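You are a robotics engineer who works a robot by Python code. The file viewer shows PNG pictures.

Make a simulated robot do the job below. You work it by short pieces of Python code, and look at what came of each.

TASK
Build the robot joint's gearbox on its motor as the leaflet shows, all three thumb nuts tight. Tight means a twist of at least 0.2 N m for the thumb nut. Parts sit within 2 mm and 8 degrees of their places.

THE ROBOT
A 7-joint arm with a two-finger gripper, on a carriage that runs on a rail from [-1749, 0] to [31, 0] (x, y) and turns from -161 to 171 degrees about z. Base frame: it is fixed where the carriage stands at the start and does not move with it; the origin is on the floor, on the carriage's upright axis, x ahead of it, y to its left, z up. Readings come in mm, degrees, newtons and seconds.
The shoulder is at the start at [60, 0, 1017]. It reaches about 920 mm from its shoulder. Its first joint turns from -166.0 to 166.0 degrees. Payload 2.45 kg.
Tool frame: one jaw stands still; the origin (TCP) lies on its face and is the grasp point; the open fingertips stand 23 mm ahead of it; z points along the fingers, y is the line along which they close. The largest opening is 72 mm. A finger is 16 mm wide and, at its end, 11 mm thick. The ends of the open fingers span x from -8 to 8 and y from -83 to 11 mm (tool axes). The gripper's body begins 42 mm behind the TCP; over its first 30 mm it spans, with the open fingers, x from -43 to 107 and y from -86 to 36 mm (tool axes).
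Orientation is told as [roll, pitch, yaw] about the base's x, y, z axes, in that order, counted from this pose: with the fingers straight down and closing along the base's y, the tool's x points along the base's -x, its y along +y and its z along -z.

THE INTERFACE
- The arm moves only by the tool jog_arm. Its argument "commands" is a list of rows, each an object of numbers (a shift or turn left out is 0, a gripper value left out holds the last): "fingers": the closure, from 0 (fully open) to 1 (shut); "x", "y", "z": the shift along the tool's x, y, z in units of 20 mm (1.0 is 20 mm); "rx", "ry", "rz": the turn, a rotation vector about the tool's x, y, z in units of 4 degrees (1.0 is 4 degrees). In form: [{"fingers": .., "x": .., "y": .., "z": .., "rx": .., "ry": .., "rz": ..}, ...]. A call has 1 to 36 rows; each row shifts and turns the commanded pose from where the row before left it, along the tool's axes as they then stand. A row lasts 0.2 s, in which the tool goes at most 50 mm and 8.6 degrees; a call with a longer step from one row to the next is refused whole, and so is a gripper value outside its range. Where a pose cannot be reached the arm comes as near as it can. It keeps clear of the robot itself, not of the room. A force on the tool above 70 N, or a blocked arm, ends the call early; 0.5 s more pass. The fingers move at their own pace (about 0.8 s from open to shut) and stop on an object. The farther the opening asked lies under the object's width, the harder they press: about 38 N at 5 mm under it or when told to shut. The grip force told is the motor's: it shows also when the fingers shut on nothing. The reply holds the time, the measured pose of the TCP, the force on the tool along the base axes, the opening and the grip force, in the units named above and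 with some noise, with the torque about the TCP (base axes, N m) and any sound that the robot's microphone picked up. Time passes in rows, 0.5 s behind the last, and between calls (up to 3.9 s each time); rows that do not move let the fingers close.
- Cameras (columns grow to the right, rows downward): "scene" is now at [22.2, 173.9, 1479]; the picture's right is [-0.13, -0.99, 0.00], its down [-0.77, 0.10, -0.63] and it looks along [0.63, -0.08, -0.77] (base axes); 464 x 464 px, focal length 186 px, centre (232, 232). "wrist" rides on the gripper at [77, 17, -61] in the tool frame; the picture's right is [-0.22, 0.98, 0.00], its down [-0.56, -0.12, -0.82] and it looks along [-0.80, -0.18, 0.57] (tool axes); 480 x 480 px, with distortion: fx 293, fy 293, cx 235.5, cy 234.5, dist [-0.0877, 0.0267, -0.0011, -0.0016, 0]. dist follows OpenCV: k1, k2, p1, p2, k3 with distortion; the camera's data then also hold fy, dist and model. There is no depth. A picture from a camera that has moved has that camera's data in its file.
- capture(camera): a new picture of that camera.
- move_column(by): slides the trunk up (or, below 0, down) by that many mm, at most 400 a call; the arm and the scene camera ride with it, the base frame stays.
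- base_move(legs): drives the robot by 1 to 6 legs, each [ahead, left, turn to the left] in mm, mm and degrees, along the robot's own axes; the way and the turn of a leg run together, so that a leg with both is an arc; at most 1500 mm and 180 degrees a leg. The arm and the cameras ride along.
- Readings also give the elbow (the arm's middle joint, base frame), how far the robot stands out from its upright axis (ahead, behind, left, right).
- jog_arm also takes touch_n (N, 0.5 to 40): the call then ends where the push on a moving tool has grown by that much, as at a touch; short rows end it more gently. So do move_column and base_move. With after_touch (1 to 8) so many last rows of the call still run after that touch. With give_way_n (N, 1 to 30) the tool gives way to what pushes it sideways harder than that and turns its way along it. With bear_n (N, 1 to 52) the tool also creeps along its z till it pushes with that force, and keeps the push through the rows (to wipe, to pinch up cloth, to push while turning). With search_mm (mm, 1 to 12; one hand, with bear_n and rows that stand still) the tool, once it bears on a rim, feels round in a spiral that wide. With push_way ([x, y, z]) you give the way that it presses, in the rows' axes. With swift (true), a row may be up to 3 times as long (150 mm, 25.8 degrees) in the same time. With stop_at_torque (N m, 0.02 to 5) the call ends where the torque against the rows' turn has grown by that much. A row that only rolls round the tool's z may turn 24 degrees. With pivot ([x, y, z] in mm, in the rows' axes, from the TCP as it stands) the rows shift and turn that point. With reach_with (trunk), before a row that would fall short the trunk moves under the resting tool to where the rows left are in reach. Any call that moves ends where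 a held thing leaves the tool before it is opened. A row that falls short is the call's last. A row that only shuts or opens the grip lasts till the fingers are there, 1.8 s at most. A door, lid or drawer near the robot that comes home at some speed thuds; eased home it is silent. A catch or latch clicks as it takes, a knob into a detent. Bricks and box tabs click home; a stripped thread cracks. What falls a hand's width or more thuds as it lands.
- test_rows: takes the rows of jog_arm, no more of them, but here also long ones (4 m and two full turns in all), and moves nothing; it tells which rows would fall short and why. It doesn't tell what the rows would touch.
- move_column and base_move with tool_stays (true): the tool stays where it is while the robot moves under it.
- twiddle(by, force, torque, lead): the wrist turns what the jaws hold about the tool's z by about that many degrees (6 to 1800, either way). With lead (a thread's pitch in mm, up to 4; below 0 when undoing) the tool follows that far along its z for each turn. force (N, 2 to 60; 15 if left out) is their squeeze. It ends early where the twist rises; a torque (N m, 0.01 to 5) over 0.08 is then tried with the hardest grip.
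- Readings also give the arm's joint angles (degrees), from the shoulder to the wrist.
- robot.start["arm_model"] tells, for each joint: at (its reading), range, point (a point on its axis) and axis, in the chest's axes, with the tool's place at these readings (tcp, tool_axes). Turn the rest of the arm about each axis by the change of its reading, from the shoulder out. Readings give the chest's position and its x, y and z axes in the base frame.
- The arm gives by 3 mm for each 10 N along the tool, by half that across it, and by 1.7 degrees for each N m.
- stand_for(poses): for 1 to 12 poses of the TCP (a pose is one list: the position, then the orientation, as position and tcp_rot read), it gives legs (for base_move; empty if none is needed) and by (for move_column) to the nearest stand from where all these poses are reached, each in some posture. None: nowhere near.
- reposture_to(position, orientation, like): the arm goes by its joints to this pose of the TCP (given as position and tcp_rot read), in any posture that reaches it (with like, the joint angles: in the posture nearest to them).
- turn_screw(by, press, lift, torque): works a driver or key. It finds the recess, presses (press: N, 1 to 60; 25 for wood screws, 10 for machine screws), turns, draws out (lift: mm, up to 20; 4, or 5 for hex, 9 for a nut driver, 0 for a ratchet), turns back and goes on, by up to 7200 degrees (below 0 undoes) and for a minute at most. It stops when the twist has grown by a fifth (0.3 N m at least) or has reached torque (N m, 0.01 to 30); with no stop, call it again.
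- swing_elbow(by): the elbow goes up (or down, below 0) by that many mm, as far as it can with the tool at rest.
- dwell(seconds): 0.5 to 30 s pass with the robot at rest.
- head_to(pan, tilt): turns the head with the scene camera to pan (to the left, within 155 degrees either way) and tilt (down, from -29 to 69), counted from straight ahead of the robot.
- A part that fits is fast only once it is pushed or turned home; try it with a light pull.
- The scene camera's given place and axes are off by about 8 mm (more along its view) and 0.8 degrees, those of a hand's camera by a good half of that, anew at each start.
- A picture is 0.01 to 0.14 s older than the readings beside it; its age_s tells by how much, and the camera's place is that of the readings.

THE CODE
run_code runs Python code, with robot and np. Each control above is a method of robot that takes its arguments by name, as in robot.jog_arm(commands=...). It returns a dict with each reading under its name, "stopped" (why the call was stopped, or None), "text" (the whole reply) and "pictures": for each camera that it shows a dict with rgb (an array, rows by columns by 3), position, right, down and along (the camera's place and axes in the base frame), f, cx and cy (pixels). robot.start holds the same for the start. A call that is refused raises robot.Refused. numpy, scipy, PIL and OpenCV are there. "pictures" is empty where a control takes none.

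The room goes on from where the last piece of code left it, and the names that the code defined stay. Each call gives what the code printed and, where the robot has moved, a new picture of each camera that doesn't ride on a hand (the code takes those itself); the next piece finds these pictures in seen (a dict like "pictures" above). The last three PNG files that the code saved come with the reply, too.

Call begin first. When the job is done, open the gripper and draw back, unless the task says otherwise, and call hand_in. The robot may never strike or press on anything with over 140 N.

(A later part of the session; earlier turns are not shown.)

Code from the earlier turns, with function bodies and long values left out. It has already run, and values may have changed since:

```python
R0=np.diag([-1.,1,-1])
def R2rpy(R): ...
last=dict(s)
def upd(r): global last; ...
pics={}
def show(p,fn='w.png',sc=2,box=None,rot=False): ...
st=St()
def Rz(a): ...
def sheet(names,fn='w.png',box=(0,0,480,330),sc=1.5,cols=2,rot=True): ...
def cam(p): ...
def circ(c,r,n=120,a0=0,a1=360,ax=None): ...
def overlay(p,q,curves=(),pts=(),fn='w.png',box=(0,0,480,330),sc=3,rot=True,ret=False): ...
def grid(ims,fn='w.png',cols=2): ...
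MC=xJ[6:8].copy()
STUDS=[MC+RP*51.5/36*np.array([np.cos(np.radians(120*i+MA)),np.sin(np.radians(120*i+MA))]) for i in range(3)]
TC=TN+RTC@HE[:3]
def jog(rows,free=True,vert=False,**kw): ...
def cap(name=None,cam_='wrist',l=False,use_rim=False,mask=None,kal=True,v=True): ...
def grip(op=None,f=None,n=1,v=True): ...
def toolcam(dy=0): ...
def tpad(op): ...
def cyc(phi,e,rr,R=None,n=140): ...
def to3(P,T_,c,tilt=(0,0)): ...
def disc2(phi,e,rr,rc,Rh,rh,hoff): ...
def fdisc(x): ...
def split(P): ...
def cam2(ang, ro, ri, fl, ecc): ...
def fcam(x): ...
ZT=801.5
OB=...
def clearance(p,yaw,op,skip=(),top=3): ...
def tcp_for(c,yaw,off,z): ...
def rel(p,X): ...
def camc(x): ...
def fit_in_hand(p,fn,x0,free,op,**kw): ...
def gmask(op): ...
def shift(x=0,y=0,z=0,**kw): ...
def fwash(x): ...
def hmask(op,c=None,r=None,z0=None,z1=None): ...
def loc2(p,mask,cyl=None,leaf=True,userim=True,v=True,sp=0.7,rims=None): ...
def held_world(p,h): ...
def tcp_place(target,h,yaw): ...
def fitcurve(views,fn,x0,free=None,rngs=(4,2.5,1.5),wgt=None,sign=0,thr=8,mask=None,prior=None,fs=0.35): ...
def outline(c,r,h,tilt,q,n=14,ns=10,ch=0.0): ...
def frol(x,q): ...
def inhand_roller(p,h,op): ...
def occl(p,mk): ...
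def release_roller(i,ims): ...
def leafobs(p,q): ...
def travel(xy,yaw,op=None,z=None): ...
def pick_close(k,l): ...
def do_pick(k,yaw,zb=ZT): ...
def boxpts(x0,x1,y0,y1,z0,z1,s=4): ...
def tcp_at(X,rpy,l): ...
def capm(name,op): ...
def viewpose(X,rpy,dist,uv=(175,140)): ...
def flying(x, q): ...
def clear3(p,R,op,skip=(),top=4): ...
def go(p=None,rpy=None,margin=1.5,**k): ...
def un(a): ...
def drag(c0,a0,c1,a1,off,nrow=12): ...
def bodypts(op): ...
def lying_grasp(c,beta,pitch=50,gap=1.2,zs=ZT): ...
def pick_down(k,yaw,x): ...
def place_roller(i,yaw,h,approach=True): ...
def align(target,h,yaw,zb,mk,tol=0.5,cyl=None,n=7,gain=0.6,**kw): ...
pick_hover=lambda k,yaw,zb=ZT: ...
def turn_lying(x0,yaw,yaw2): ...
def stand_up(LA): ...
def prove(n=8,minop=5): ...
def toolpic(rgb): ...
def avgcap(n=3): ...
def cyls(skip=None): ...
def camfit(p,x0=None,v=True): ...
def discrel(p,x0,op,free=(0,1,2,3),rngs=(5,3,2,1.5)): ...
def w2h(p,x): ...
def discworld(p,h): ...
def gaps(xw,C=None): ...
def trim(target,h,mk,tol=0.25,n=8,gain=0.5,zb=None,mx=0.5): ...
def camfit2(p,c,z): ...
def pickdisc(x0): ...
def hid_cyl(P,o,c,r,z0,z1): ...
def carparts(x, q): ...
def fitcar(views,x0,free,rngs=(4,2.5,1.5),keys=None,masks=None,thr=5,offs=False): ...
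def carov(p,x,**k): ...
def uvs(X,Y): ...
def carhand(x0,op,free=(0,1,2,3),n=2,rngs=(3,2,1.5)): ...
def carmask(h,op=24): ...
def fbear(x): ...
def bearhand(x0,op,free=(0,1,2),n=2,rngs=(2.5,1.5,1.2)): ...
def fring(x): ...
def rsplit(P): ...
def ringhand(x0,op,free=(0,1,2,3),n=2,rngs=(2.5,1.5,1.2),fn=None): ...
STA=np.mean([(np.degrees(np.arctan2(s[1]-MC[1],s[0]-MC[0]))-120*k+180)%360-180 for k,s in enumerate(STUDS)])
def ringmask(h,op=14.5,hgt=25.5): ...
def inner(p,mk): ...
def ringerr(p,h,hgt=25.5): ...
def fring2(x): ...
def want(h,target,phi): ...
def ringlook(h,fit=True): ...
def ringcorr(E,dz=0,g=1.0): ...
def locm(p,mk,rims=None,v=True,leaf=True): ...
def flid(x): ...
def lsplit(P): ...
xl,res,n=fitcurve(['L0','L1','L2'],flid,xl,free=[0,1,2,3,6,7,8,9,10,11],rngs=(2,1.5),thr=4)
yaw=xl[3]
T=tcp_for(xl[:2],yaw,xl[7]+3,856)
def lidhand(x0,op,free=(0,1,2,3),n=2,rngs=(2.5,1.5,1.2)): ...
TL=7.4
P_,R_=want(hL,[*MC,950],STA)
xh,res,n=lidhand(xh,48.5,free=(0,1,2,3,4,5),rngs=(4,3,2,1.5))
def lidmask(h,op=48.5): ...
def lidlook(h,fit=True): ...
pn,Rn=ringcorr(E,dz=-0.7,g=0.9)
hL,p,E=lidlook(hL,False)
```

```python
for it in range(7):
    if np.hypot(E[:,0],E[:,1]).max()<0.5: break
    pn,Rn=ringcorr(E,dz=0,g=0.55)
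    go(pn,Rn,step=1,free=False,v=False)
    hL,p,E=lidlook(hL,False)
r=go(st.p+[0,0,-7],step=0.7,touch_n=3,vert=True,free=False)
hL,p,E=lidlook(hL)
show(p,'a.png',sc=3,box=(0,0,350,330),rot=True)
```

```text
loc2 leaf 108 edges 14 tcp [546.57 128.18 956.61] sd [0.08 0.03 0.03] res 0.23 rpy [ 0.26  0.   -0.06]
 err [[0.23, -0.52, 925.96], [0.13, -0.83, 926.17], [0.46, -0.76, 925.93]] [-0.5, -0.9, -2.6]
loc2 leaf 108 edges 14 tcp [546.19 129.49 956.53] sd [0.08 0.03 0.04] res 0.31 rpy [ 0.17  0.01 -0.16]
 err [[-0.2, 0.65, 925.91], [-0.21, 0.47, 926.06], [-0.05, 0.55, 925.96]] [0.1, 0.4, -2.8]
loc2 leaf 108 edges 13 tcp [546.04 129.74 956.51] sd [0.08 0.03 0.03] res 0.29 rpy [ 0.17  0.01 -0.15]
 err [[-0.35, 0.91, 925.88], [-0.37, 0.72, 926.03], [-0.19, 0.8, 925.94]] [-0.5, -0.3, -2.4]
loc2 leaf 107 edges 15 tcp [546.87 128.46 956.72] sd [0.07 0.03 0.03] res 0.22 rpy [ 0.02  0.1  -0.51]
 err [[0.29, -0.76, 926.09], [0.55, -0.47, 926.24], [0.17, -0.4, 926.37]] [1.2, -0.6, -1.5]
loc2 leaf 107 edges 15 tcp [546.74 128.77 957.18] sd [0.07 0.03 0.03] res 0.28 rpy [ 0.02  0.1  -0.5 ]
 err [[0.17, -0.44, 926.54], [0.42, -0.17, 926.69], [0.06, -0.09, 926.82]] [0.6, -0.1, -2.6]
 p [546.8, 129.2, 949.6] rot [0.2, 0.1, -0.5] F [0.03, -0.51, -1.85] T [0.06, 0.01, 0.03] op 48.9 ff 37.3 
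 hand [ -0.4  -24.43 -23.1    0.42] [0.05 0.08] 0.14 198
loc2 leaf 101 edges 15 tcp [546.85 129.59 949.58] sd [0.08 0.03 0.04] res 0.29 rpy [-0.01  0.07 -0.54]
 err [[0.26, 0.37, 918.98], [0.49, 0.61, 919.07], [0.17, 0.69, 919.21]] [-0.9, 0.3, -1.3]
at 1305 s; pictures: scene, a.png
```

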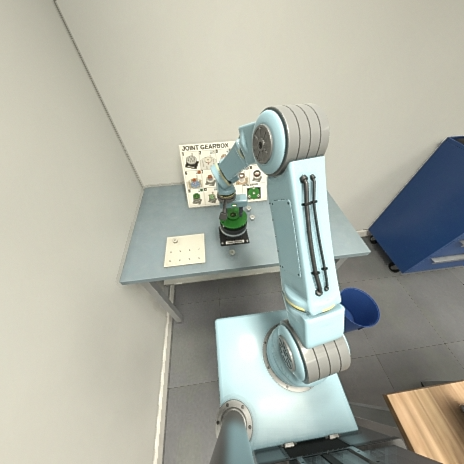

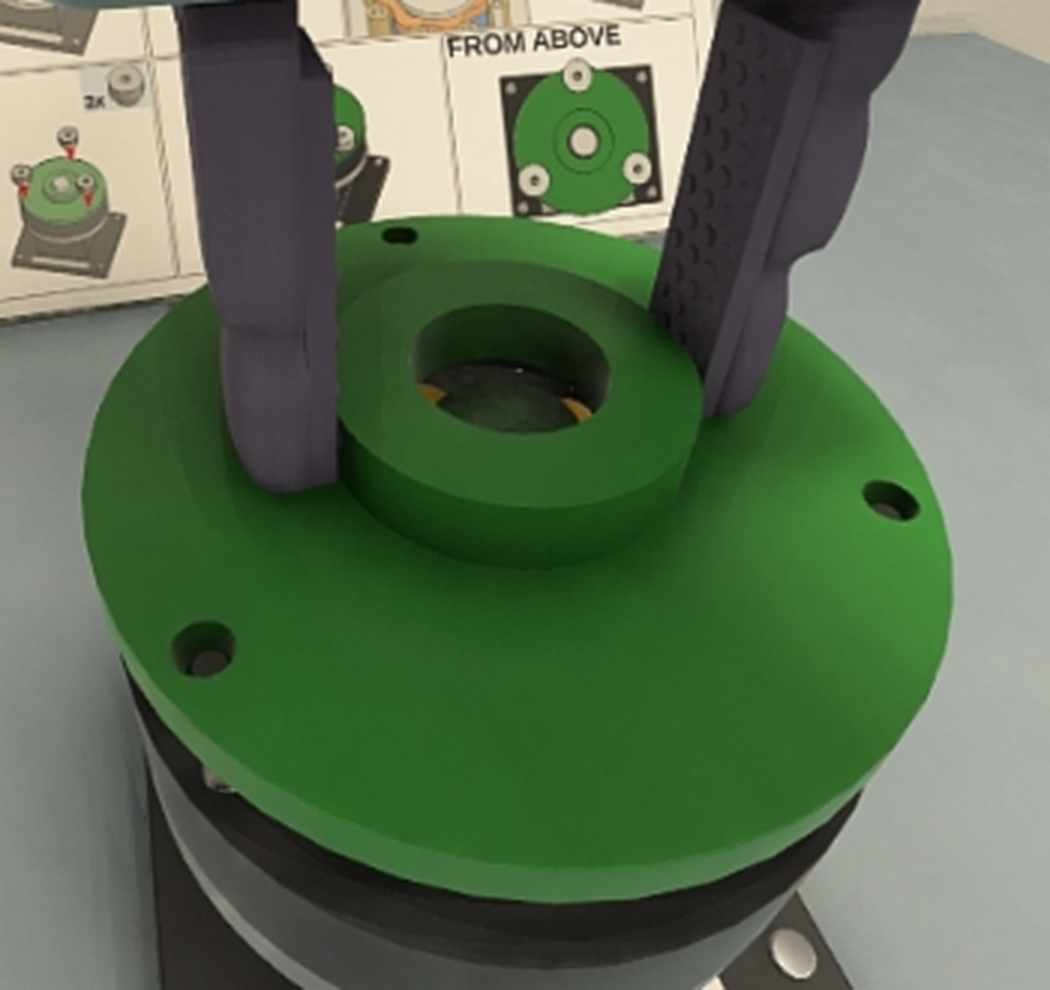

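```python
st.skip=('boss','ringM','bearM','carM')
for it,zb in enumerate((911,905,900.5)):
    pn,Rn=ringcorr(E,dz=zb-E[:,2].mean(),g=0.5)
    r=go(pn,Rn,step=0.8,touch_n=5,vert=True,free=False)
    hL,p,E=lidlook(hL,it==2)
    if r['stopped']: break
show(p,'a.png',sc=3,box=(0,0,350,330),rot=True)
```

```text
p [546.0, 129.5, 942.9] rot [0.2, 0.0, -0.6] F [0.15, 0.0, -2.6] T [0.06, 0.02, 0.0] op 48.9 ff 37.5 
loc2 leaf 94 edges 20 tcp [546.7  129.41 941.7 ] sd [0.09 0.03 0.03] res 0.26 rpy [ 0.03  0.03 -0.59]
 err [[0.11, 0.17, 911.12], [0.38, 0.47, 911.19], [-0.01, 0.55, 911.27]] [0.2, 0.7, -2.7]
 p [546.7, 129.3, 939.0] rot [-0.1, 0.1, -0.2] F [-0.1, 0.3, -1.9] T [0.06, 0.04, 0.01] op 48.9 ff 37.0 stopped in row 7: the force on the tool changed by as much as was asked; the commanded pose now lies on the row's line, as far along as the tool got
loc2 leaf 90 edges 21 tcp [546.4  129.06 939.91] sd [0.07 0.04 0.04] res 0.47 rpy [-0.3   0.05 -0.06]
 err [[0.03, 0.11, 909.45], [-0.11, -0.29, 909.29], [0.31, -0.21, 909.88]] [-0.1, 0.3, -1.9]
at 1310 s; pictures: scene, a.png
```

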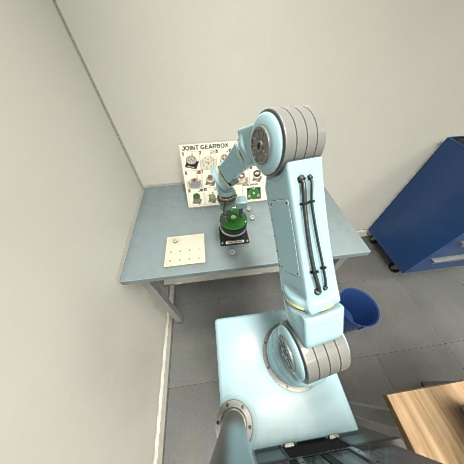

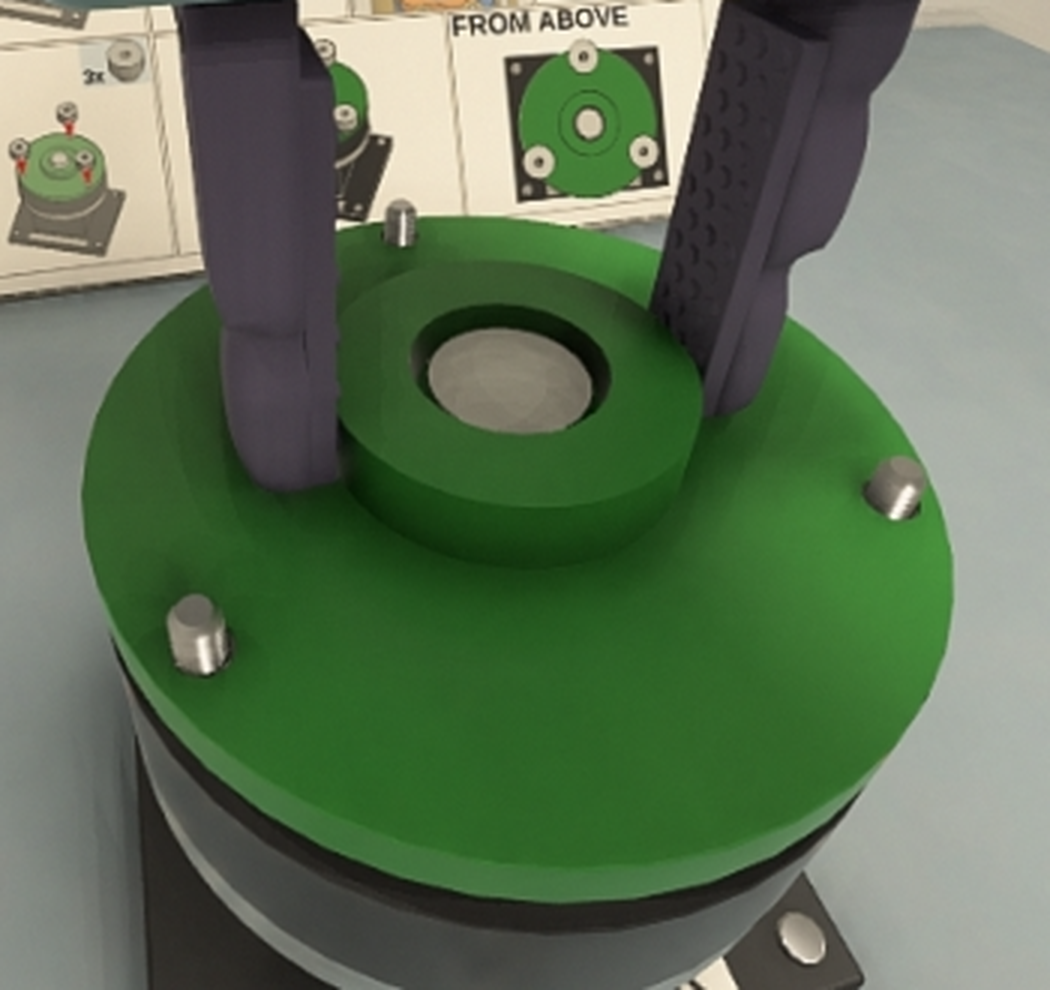

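```python
go(st.p+[0,-0.55,0.8],[0,0,R2rpy(st.R)[2]-0.1],free=False,v=True)
hL,p,E=lidlook(hL,False)
r=go(st.p+[0,0,-5],step=0.6,touch_n=5,vert=True,free=False)
hL,p,E=lidlook(hL,True)
```

```text
p [546.7, 129.3, 939.2] rot [-0.1, 0.1, -0.2] F [0.32, 0.1, -2.42] T [0.08, -0.02, 0.01] op 48.9 ff 37.1 
loc2 leaf 90 edges 20 tcp [546.47 129.25 940.09] sd [0.07 0.04 0.04] res 0.5 rpy [-0.31  0.03 -0.06]
 err [[0.11, 0.3, 909.66], [-0.04, -0.11, 909.45], [0.39, -0.03, 910.07]] [0.0, -0.4, -2.9]
 p [546.9, 129.3, 939.1] rot [-0.1, 0.0, -0.2] F [0.3, -0.3, -2.5] T [0.04, 0.0, -0.01] op 48.9 ff 37.4 stopped in row 6: the force on the tool changed by as much as was asked; the commanded pose now lies on the row's line, as far along as the tool got
 hand [ -0.4  -24.45 -23.13   0.13] [0.45 0.16] 0.21 190
loc2 leaf 90 edges 20 tcp [546.62 129.1  939.93] sd [0.07 0.04 0.04] res 0.51 rpy [-0.31  0.01 -0.08]
 err [[0.2, -0.17, 909.12], [0.3, -0.15, 909.38], [0.24, -0.07, 910.11]] [0.3, -0.3, -2.5]
at 1312 s; pictures: scene
```

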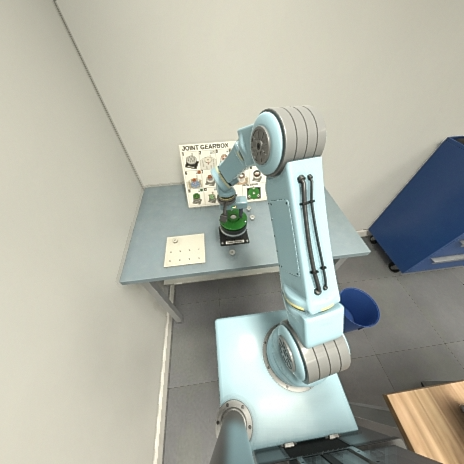

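```python
go(st.p+[-0.6,-0.8,1.3],free=False,v=True)
hL,p,E=lidlook(hL,False)
r=go(st.p+[0,0,-5],step=0.6,touch_n=5,vert=True,free=False)
hL,p,E=lidlook(hL,True)
```

```text
p [546.7, 128.8, 939.4] rot [0.1, -0.3, -0.3] F [1.45, 2.46, -2.68] T [0.13, -0.15, -0.13] op 48.9 ff 37.1 
loc2 leaf 94 edges 4 tcp [545.99 129.29 939.95] sd [0.1  0.04 0.04] res 0.62 rpy [ 0.14 -0.18 -0.35]
 err [[-0.44, 0.03, 909.11], [-0.14, 0.4, 909.46], [-0.61, 0.48, 909.5]] [1.7, 2.6, -2.9]
 p [546.0, 129.7, 938.4] rot [0.2, 0.0, -0.3] F [-0.7, -0.3, -2.6] T [0.09, 0.02, 0.03] op 48.9 ff 37.6 stopped in row 8: the force on the tool changed by as much as was asked; the commanded pose now lies on the row's line, as far along as the tool got
 hand [ -0.4  -24.43 -23.12   0.24] [0.44 0.17] 0.17 192
loc2 leaf 90 edges 25 tcp [546.6  128.62 937.57] sd [0.08 0.04 0.04] res 0.53 rpy [ 0.09 -0.04 -0.28]
 err [[0.13, -0.48, 906.66], [0.29, -0.35, 907.13], [0.1, -0.27, 907.26]] [-0.7, -0.3, -2.6]
at 1315 s; pictures: scene
```

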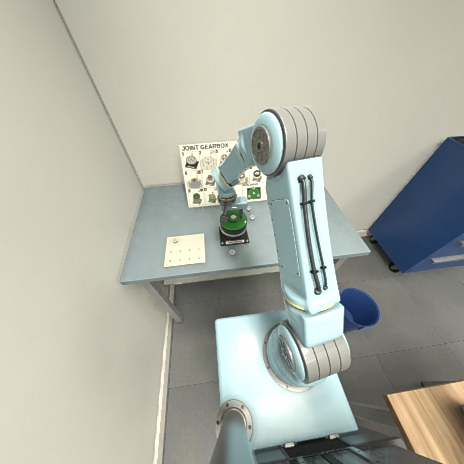

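```python
r=go(st.p+[0,0,-7.5],step=0.6,touch_n=6,vert=True,free=False)
hL,p,E=lidlook(hL,True)
show(p,'a.png',sc=3,box=(0,0,350,330),rot=True)
```

```text
p [546.7, 128.1, 938.5] rot [0.2, 0.0, -0.3] F [0.3, 1.0, -1.9] T [0.07, 0.0, -0.04] op 48.9 ff 37.0 stopped in row 5: the force on the tool changed by as much as was asked; the commanded pose now lies on the row's line, as far along as the tool got
 hand [ -0.41 -24.42 -23.12   0.36] [0.43 0.16] 0.16 193
loc2 leaf 90 edges 26 tcp [546.55 128.92 937.05] sd [0.1  0.04 0.04] res 0.5 rpy [ 0.19 -0.05 -0.39]
 err [[0.03, -0.12, 906.11], [0.19, 0.0, 906.64], [0.0, 0.08, 906.59]] [0.3, 1.0, -1.9]
at 1316 s; pictures: scene, a.png
```

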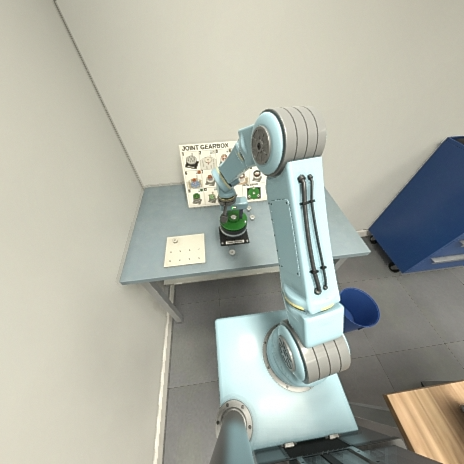

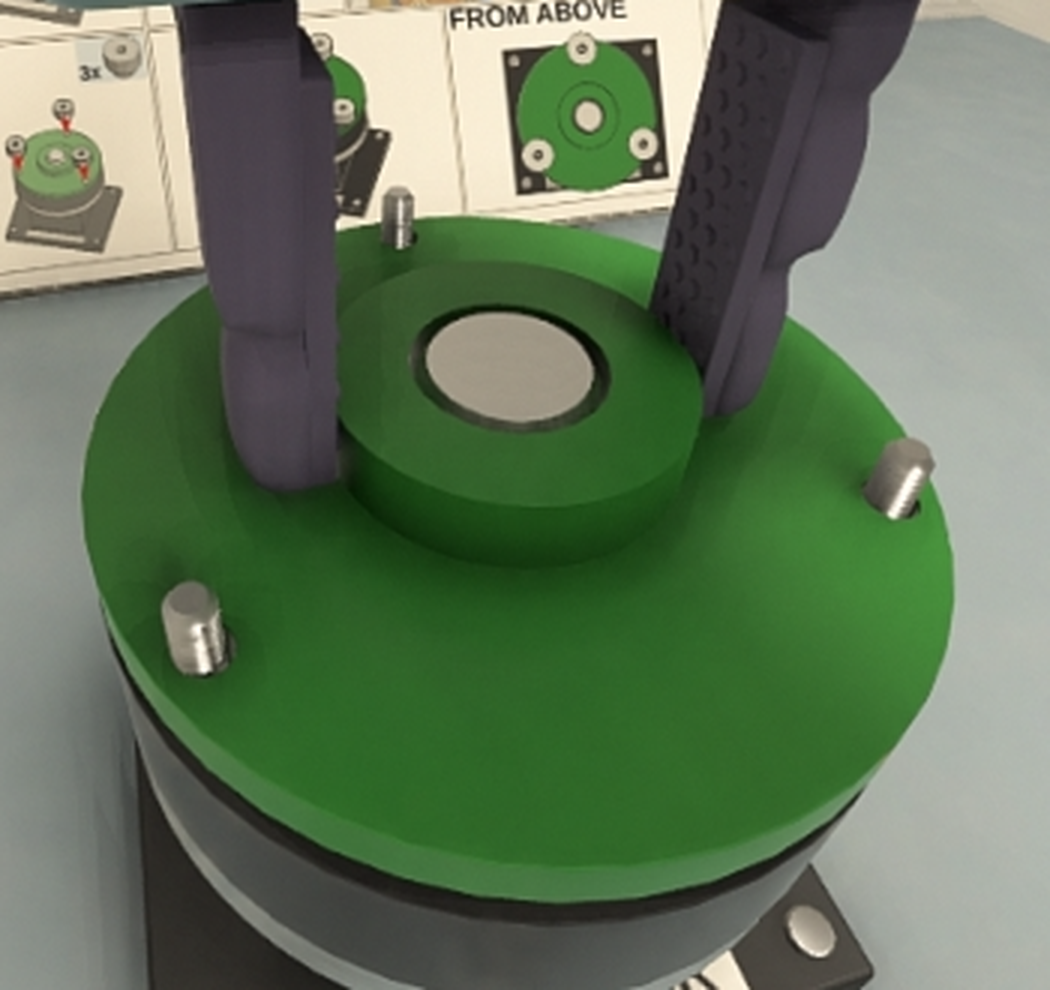

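```python
def meanft(n=4):
    F=[];T_=[]
    for i in range(n):
        r=upd(robot.jog_arm(commands=[{},{}])); F.append(r.get('mean force',r['wrist_force'])); T_.append(r['torque'])
    return np.mean(F,0),np.mean(T_,0)
F0,T0=meanft(); print('start',F0,T0)
for i in range(4):
    jog([{'z':1.0/20},{},{}],free=False)
    F,T_=meanft(3); dF=F-F0; dT=T_-T0
    p=cap(); locm(p,lidmask(hL),v=False); E=ringerr(p,hL,TL)
    print(i,'dF',dF,'dT',dT,'contact xy rel MC',(np.array([-dT[1],dT[0]])/max(dF[2],0.5)*1000+p['ttcp'][:2]-MC).round(0),'z',E[:,2].round(2))
    if dF[2]>7: break
```

```text
start [ 0.26  2.48 -2.69] [ 0.13 -0.02 -0.04]
0 dF [0.41 0.28 1.22] dT [-0.01  0.01 -0.07] contact xy rel MC [-6. 15.] z [905.75 906.33 906.13]
1 dF [0.19 0.61 1.  ] dT [-0.02  0.   -0.07] contact xy rel MC [-1.  6.] z [904.34 904.95 904.79]
2 dF [0.05 0.53 1.64] dT [-0.05  0.03 -0.06] contact xy rel MC [-14.  -5.] z [903.33 903.91 903.73]
3 dF [-0.13  0.63  1.4 ] dT [-0.02  0.06 -0.07] contact xy rel MC [-43.   6.] z [902.88 903.56 903.36]
at 1328 s; pictures: scene
```

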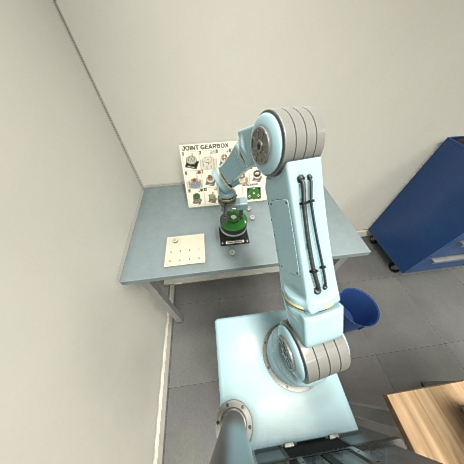

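```python
jog([{'y':0.5/20},{},{}],free=False)
for i in range(5):
    jog([{'z':0.8/20},{},{}],free=False)
    F,T_=meanft(2); dF=F-F0
    p=cap('L8'); locm(p,lidmask(hL),v=False); E=ringerr(p,hL,TL)
    print(i,'F',F,'T',T_,'E',E.round(2).tolist())
    if dF[2]>4.5: break
show(p,'a.png',sc=3,box=(0,0,350,330),rot=True)
```

```text
0 F [-0.35  0.01 -0.66] T [ 0.01 -0.08 -0.02] E [[0.38, -0.38, 902.02], [0.53, -0.29, 902.25], [0.38, -0.21, 902.39]]
1 F [1.94 0.48 2.52] T [ 0.22 -0.02 -0.07] E [[-0.11, -0.08, 901.85], [0.1, 0.14, 902.12], [-0.19, 0.22, 902.26]]
at 1332 s; pictures: scene, a.png
```

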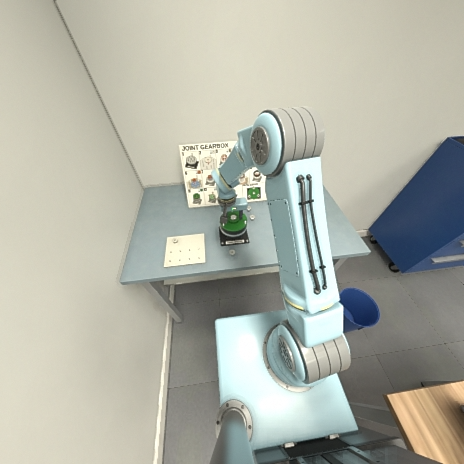

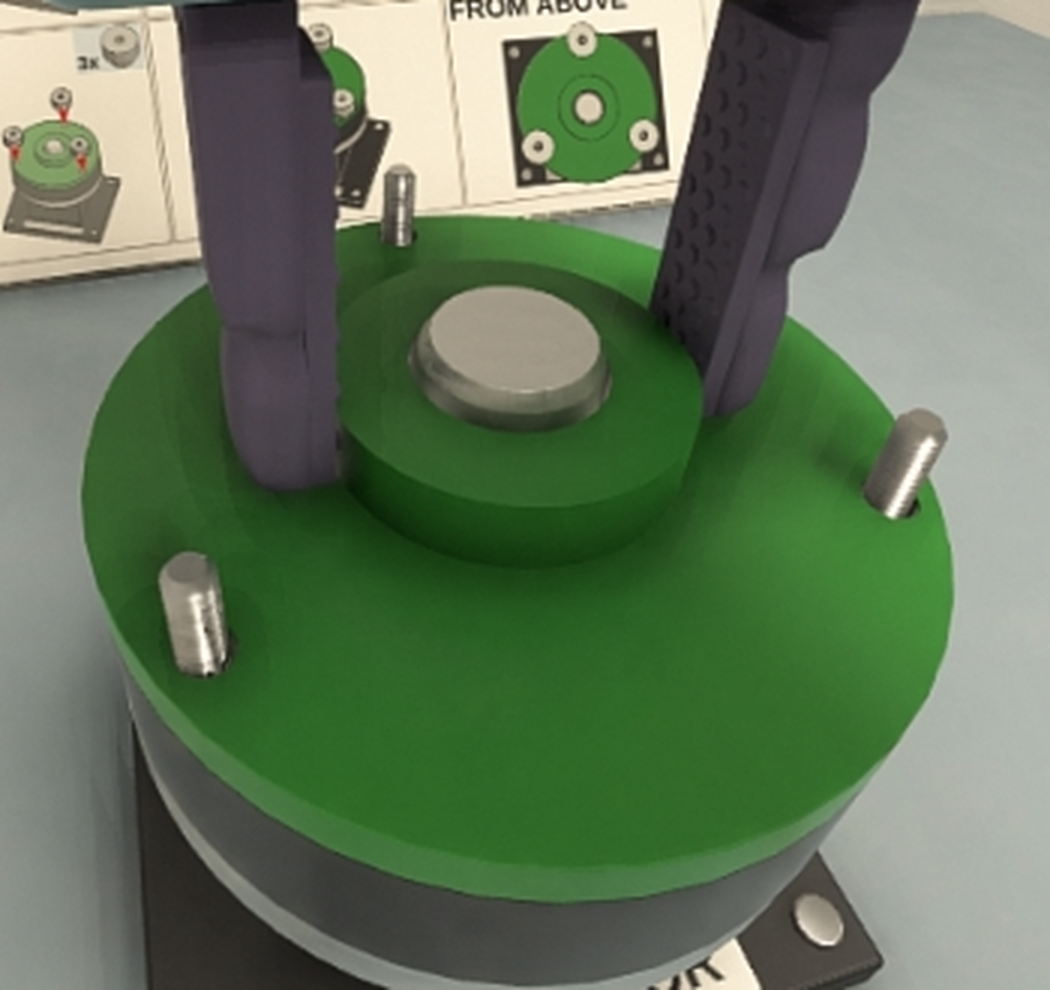

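```python
jog([{'y':0.5/20,'z':-0.5/20},{},{}],free=False)
grip(56,n=2)
shift(y=1.8,free=False,v=False)
go([None,None,962],step=5,v=False,free=False)
OB['lidM']=(MC[0],MC[1],57.8,909.6); OB['lboss']=(MC[0],MC[1],25.2,920.8); st.skip=()
SC=[(np.array(s[:2]),2.83,911,921) for s in STUDS]
T=viewpose([*MC,909],[0,0,0],180,uv=(150,135)); print(T,clear3(T,[0,0,0],71))
go(T,[0,0,0],fingers=0.0,v=False)
p=cap('L9'); locm(p,gmask(71.5))
x0=xl.copy(); x0[:6]=[*MC,909.3,STA,0,0]
xL,res,n=fitcurve([p],lambda x:(lambda P,T_:(np.vstack([P[:90],P[150:190]]),np.vstack([T_[:90],T_[150:190]])))(*flid(x)),x0,free=[0,1,2,4,5],rngs=(3,2,1.5),thr=4); print(xL[:2]-MC,xL[2],np.degrees(xL[4:6]),res,n)
overlay(p,cam(p),lsplit(flid(xL)[0])[:1]+[circ([s[0],s[1],924],2.2,24)[0] for s in STUDS],fn='a.png',sc=4,box=(10,0,290,260))
```

```text
grip 0.220 p [545.0, 129.7, 932.6] rot [0.1, -0.1, -0.3] F [0.24, 0.77, 0.32] T [0.08, 0.01, -0.02] op 56.2 ff 0.1 
[540.1  157.17 985.87] [(162.2, 'table', 'fix'), (162.2, 'table', 'mov'), (224.4, 'table', 'cam'), (226.4, 'table', 'body')]
loc2 leaf 123 edges 69 tcp [539.35 156.54 985.8 ] sd [0.06 0.03 0.04] res 0.51 rpy [-0.42 -0.03  0.13]
[-0.67  0.04] 909.9990174760533 [0.02 0.04] 0.11 119
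at 1337 s; pictures: scene, a.png
```

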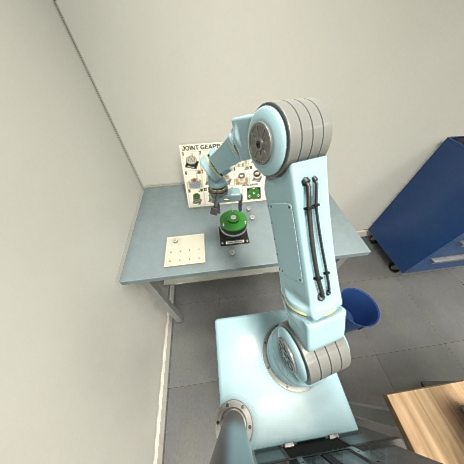

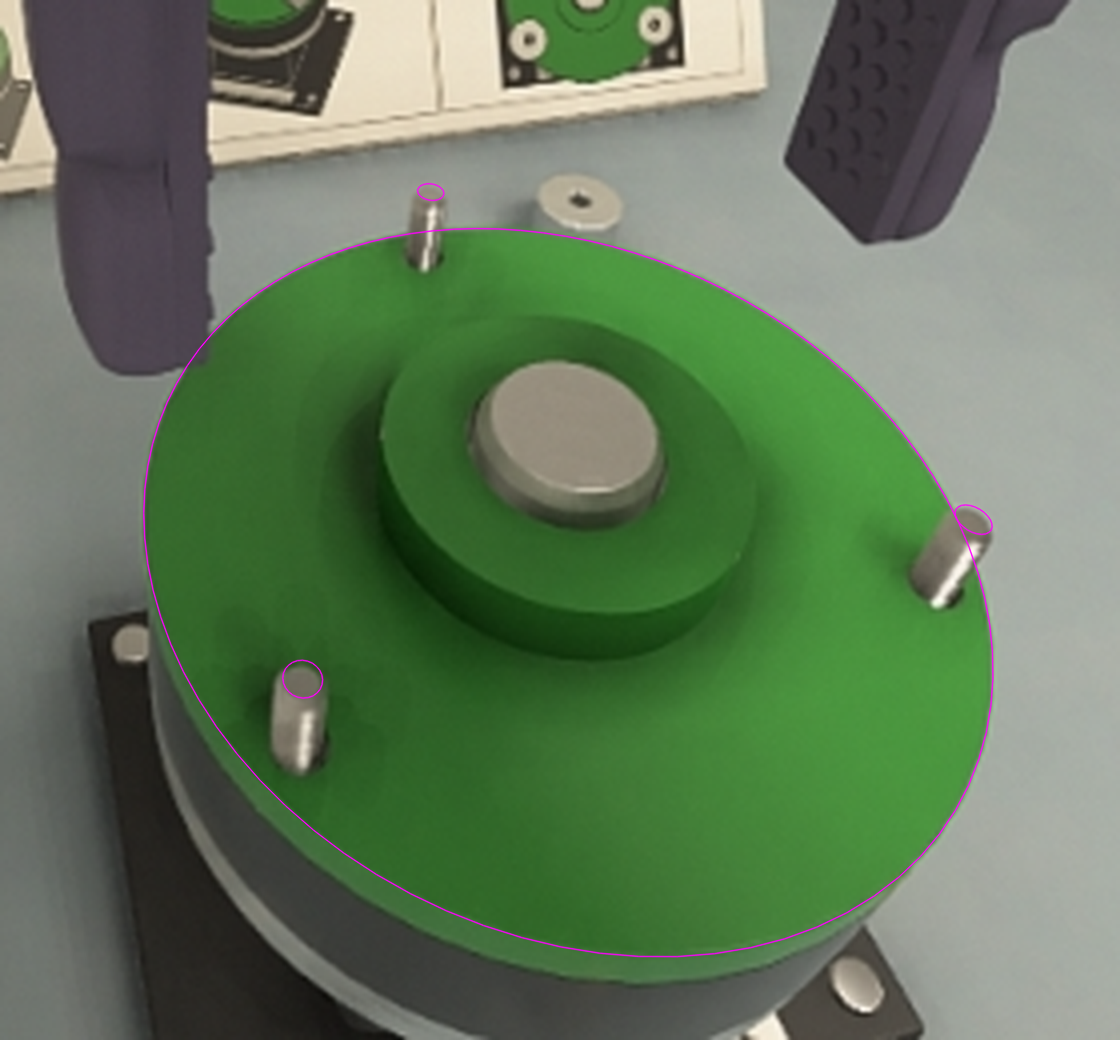

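```python
N2=np.array(OB['n2'][:2],float)
for yaw in (30,60,90,120):
    T=tcp_for(N2,yaw,15,836); print(yaw,clear3(T,[0,0,yaw],36,skip=('n2',),top=2))
names=[]
for i,yaw in enumerate((45,100)):
    T=tcp_for(N2,yaw,22,856)-Rz(yaw)@[12,0,0]
    if i==0: travel(T[:2],yaw,op=50,z=985)
    go(T,[0,0,yaw],v=False)
    p=cap('N%d'%i,l=True); names.append('N%d'%i)
sheet(names,'a.png',box=(120,110,240,230),sc=7)
```

```text
30 [(12.3, 'table', 'fix'), (12.3, 'table', 'mov')]
60 [(12.3, 'table', 'fix'), (12.3, 'table', 'mov')]
90 [(12.3, 'table', 'fix'), (12.3, 'table', 'mov')]
120 [(12.3, 'table', 'fix'), (12.3, 'table', 'mov')]
loc n 5 0 tcp [607.04   6.51 854.64] d [-0.92 -0.15 -1.02] sd [0.26 0.08 0.13] res 0.38 rpy [ 0.07  0.19 45.  ]
loc n 0 0 tcp [613.   -16.07 856.13] d [0. 0. 0.] sd [0.5 0.5 0.5] res None rpy [ -0.12  -0.11 100.16]
at 1342 s; pictures: scene, a.png
```

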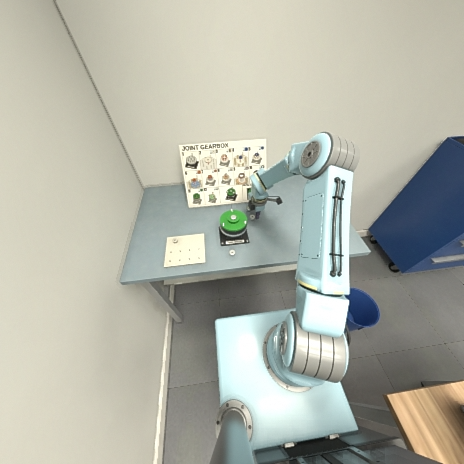

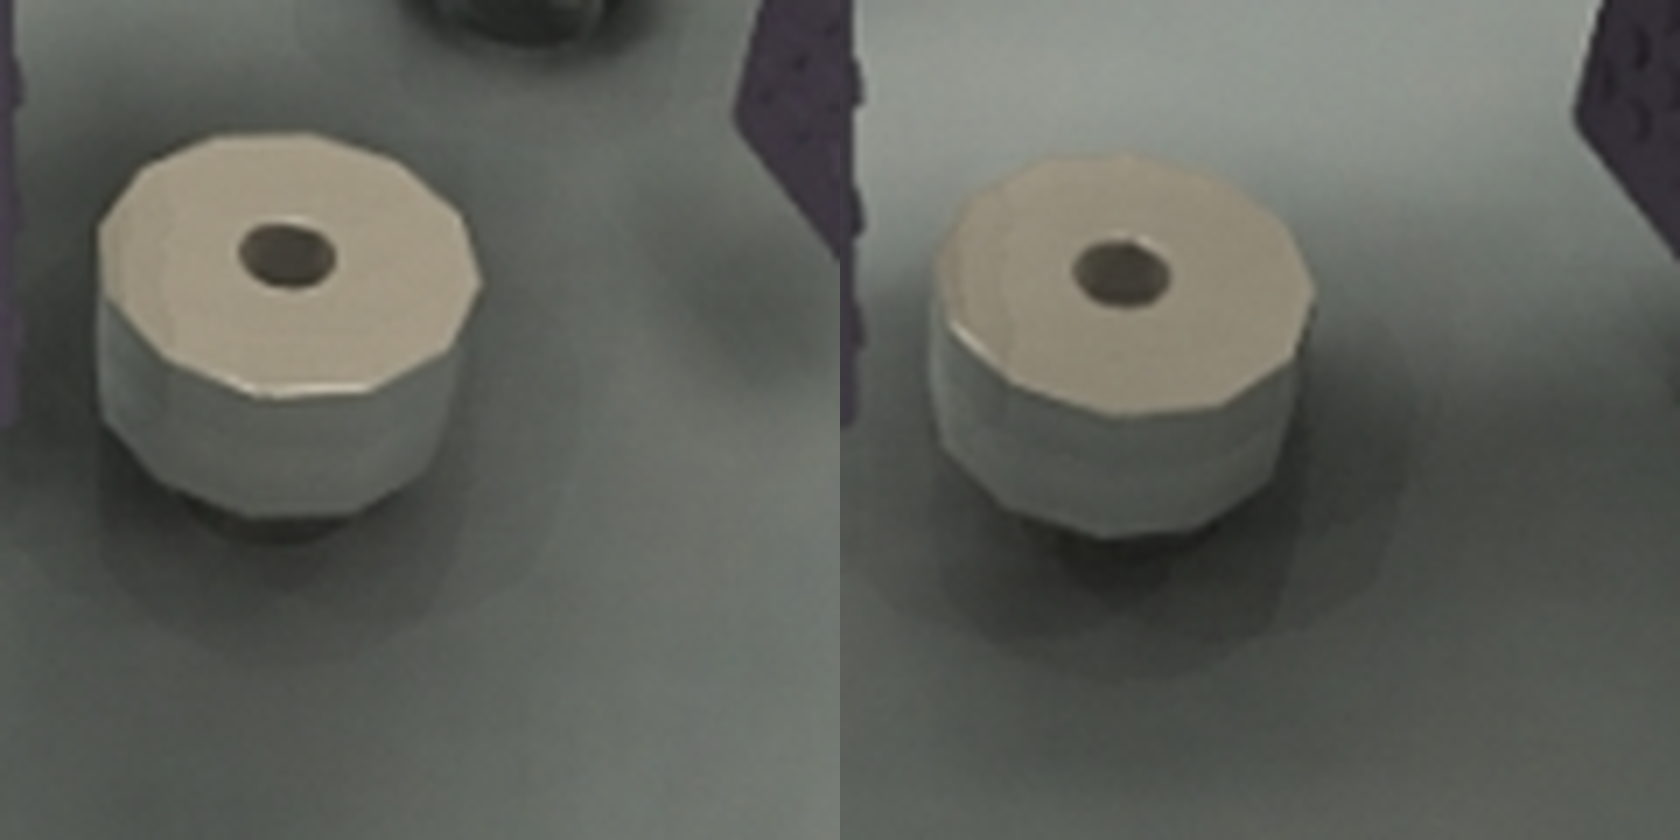

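```python
def fnut(x): # cx cy z phi tx ty apothem rh
    P=[];T_=[]; s_=np.linspace(-0.7,0.7,5)*x[6]*np.tan(np.radians(15))
    for k in range(12):
        u=np.exp(1j*np.radians(x[3]+30*k)); P.append(u*(x[6]+1j*s_)); T_.append(1j*u*np.ones(5))
    b=np.exp(1j*np.linspace(0,2*np.pi,20,endpoint=False)); P.append(x[7]*b); T_.append(-1j*b)
    return to3(np.concatenate(P),np.concatenate(T_),x[:3],x[4:6])
best=[]
for ph in (0,10,20):
    x,res,n=fitcurve(['N0','N1'],fnut,[*N2,822.5,ph,0,0,12.6,3.2],free=[0,1,2,3,6,7],rngs=(4,2.5,1.5),thr=4); print(x,res,n); best.append((res,x))
xn=min(best,key=lambda b:b[0])[1]
ims=[]
for k in ('N0','N1'):
    x,res,n=fitcurve([k],fnut,xn,free=[0,1,3,6,7],rngs=(2,1.5),thr=4); print(k,x,res,n)
    P=fnut(x)[0]
    ims.append(overlay(pics[k],cam(k),[P[:60],P[60:],(P[:60]-[0,0,14],(0,255,0)),(circ([*x[:2],ZT],8,40)[0],(255,0,0))],box=(150,130,240,220),sc=9,ret=True))
grid(ims,'a.png')
```

```text
[631.73  -0.38 822.81   3.8    0.     0.    12.57   3.18] 0.28 155
[631.71  -0.38 822.83   4.     0.     0.    12.57   3.18] 0.28 153
[632.01  -0.25 822.55  30.     0.     0.    12.69   3.18] 0.35 156
N0 [631.67  -0.44 822.81   4.64   0.     0.    12.54   3.17] 0.06 80
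N1 [632.55   0.31 822.81   4.95   0.     0.    12.59   3.17] 0.12 80
at 1342 s; pictures: a.png
```

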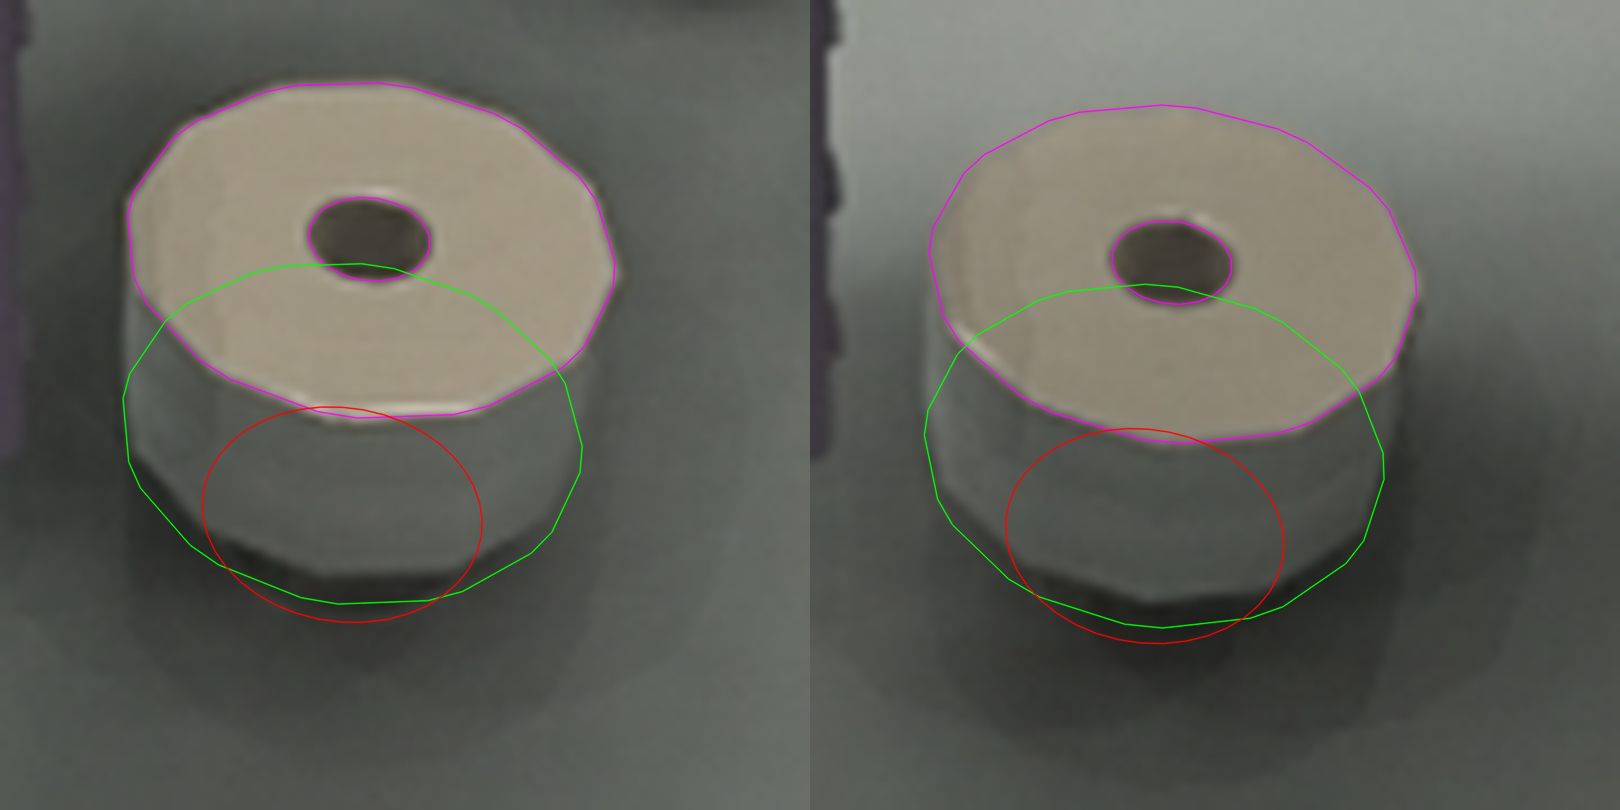

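```python
xn[6]=12.56; xn[7]=3.17
def nuthand(x0,op,free=(0,1,2,3),n=3,rngs=(2.5,1.5,1.2)):
    pp=avgcap(n); pp['op']=op; nuthand.p=pp
    return fitcurve([pp],fnut,x0,free=list(free),rngs=rngs,mask=gmask(op),thr=4)
def nutfind(x0,op,rng=(5,3,2,1.5)):
    pp=avgcap(2); pp['op']=op; nuthand.p=pp; best=[]
    for ph in (0,10,-10):
        x=np.array(x0,float); x[3]+=ph
        x,res,n=fitcurve([pp],fnut,x,free=[0,1,3],rngs=rng,mask=gmask(op),thr=4)
        x,res,n=fitcurve([pp],fnut,x,free=[0,1,2,3],rngs=(1.5,),mask=gmask(op),thr=4); best.append((res*80/n,x,res,n))
    _,x,res,n=min(best,key=lambda b:b[0]); x[3]=(x[3]+15)%30-15
    return x,res,n
def picknut(name,yaw):
    "starts above the nut at about z=856"
    c=np.array(OB[name][:2],float)
    go(tcp_for(c,yaw,15.5,856),[0,0,yaw],fingers=1-36/71.8,v=False)
    xh=xn.copy(); xh[:4]=[0,-15.5,822.7-856,0]
    xh,res,n=nutfind(xh,36); print(xh[:4],res,n); assert res<0.25 and n>55
    y0=R2rpy(st.R)[2]; c=st.p+Rz(y0)@xh[:3]; y1=y0+xh[3]
    st.skip=(name,)
    go(c+Rz(y1)@[0,14.8,24],[0,0,y1],step=6,v=False)
    xh[:4]=[0,-14.8,-24,0]; xh,res,n=nuthand(xh,36,rngs=(4,2.5,1.5)); print(xh[:4],res,n); assert res<0.25 and n>55
    go(st.p+Rz(y1)@[xh[0],xh[1]+14.5,xh[2]+13.9],step=2,touch_n=3,vert=True,v=False)
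    xh[:3]=[0,-14.5,-13.9]; xh,res,n=nuthand(xh,36,rngs=(4,2.5,1.5)); print(xh[:4],res,n); assert res<0.25 and n>55
    go(st.p+Rz(y1)@[xh[0],xh[1]+12.6,0],free=False,v=False)
    grip(0,n=2)
    go(st.p+[0,0,4],step=2,v=False)
    xh[:2]=[0,-12.1]; xh,res,n=nuthand(xh,24,rngs=(4,2.5,1.5)); print(xh[:4],res,n)
    return xh
hN=picknut('n2',94.8)
P=fnut(hN)[0]; overlay(nuthand.p,cam(nuthand.p),[P[:60],P[60:]],fn='a.png',sc=7,box=(140,130,260,240))
```

```text
[  0.52 -15.91 -33.42  -0.44] 0.09 80
[ -0.21 -14.71 -23.95  -0.28] 0.09 76
[ -0.62 -14.62 -13.24   0.02] 0.11 77
grip 1.000 p [618.4, -2.6, 836.4] rot [0.0, -0.1, 94.4] F [-0.2, -0.22, -0.23] T [0.02, -0.02, 0.0] op 25.0 ff 38.2 
[  0.62 -12.22 -12.92   0.16] 0.16 53
at 1349 s; pictures: scene, a.png
```

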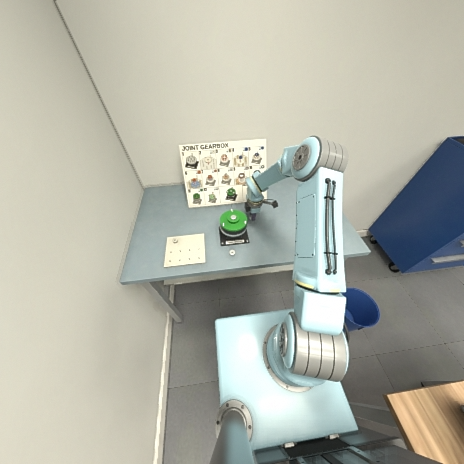

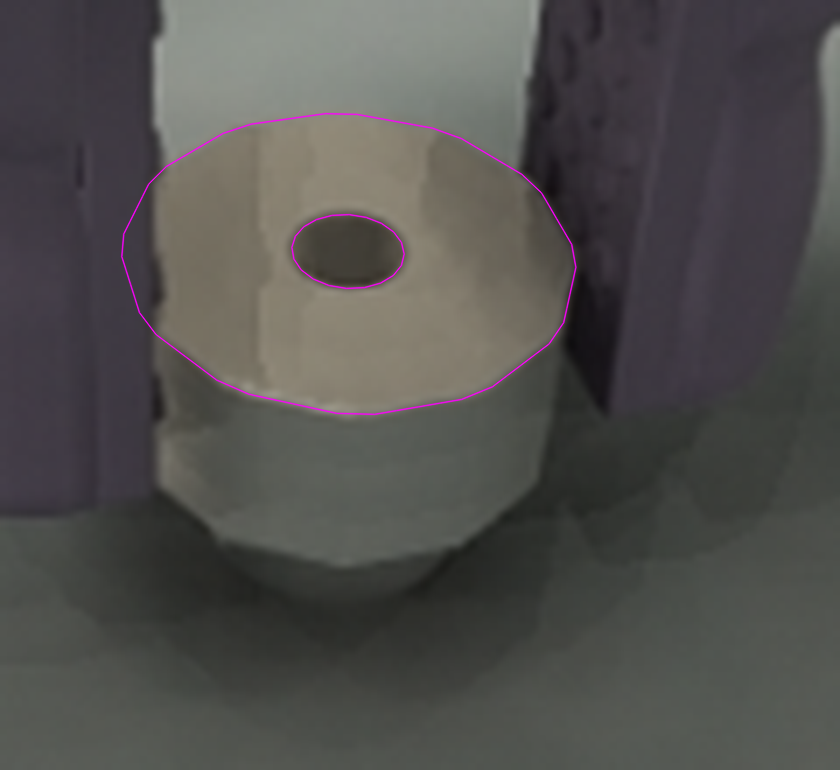

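```python
def along(h,s):
    c=R0@TC; h=np.array(h,float); h[:3]=c+(h[:3]-c)*s; return h
print(R0@TC)
go(st.p+[0,0,32],step=5,v=False); prove(4,20)
h1,res,n=nuthand(hN,25,rngs=(2.5,1.5)); print(h1[:4],res,n)
hN=along(h1,1.009); print(hN[:3]); HN=21.2
del OB['n2']; st.skip=()
yawN=150
def nutpose(k,h,yaw,zb): return tcp_place([STUDS[k][0],STUDS[k][1],zb+HN],h,yaw)
T=nutpose(0,hN,yawN,940); print(T)
go([None,None,T[2]+3],step=10,v=False)
go([T[0],T[1],T[2]+3],[0,0,yawN],step=10,astep=4,v=False)
go(T,step=3)
h2,res,n=nuthand(h1,25,rngs=(2.5,1.5)); print(h2[:4],res,n)
def nutmask(h,op=25): return hmask(op,h[:2],13,h[2],h[2]-12)|hmask(op,h[:2],8,h[2],h[2]-HN)
p=cap('N3'); locm(p,nutmask(hN)); print(held_world(p,hN)-[*STUDS[0][:2],HN])
overlay(p,cam(p),[circ([s[0],s[1],924],2.2,24)[0] for s in STUDS],pts=p['edges'],fn='a.png',sc=2.5)
```

```text
[-82.73  16.78  63.69]
hold proved 25.0 38.0
[  0.28 -12.09 -12.66   0.8 ] 0.16 55
[  1.03 -12.35 -13.35]
[591.91  93.46 974.55]
 p [591.6, 93.6, 975.5] rot [0.1, 0.3, 150.0] F [0.11, -0.22, 0.22] T [-0.03, 0.01, -0.01] op 25.0 ff 37.2 
[  1.34 -12.41 -13.52  -0.3 ] 0.15 55
loc2 leaf 0 edges 72 tcp [591.41  92.97 975.09] sd [0.12 0.08 0.34] res 0.57 rpy [ -0.04   0.31 150.01]
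[ -0.43  -0.52 940.54]
at 1362 s; pictures: scene, a.png
```

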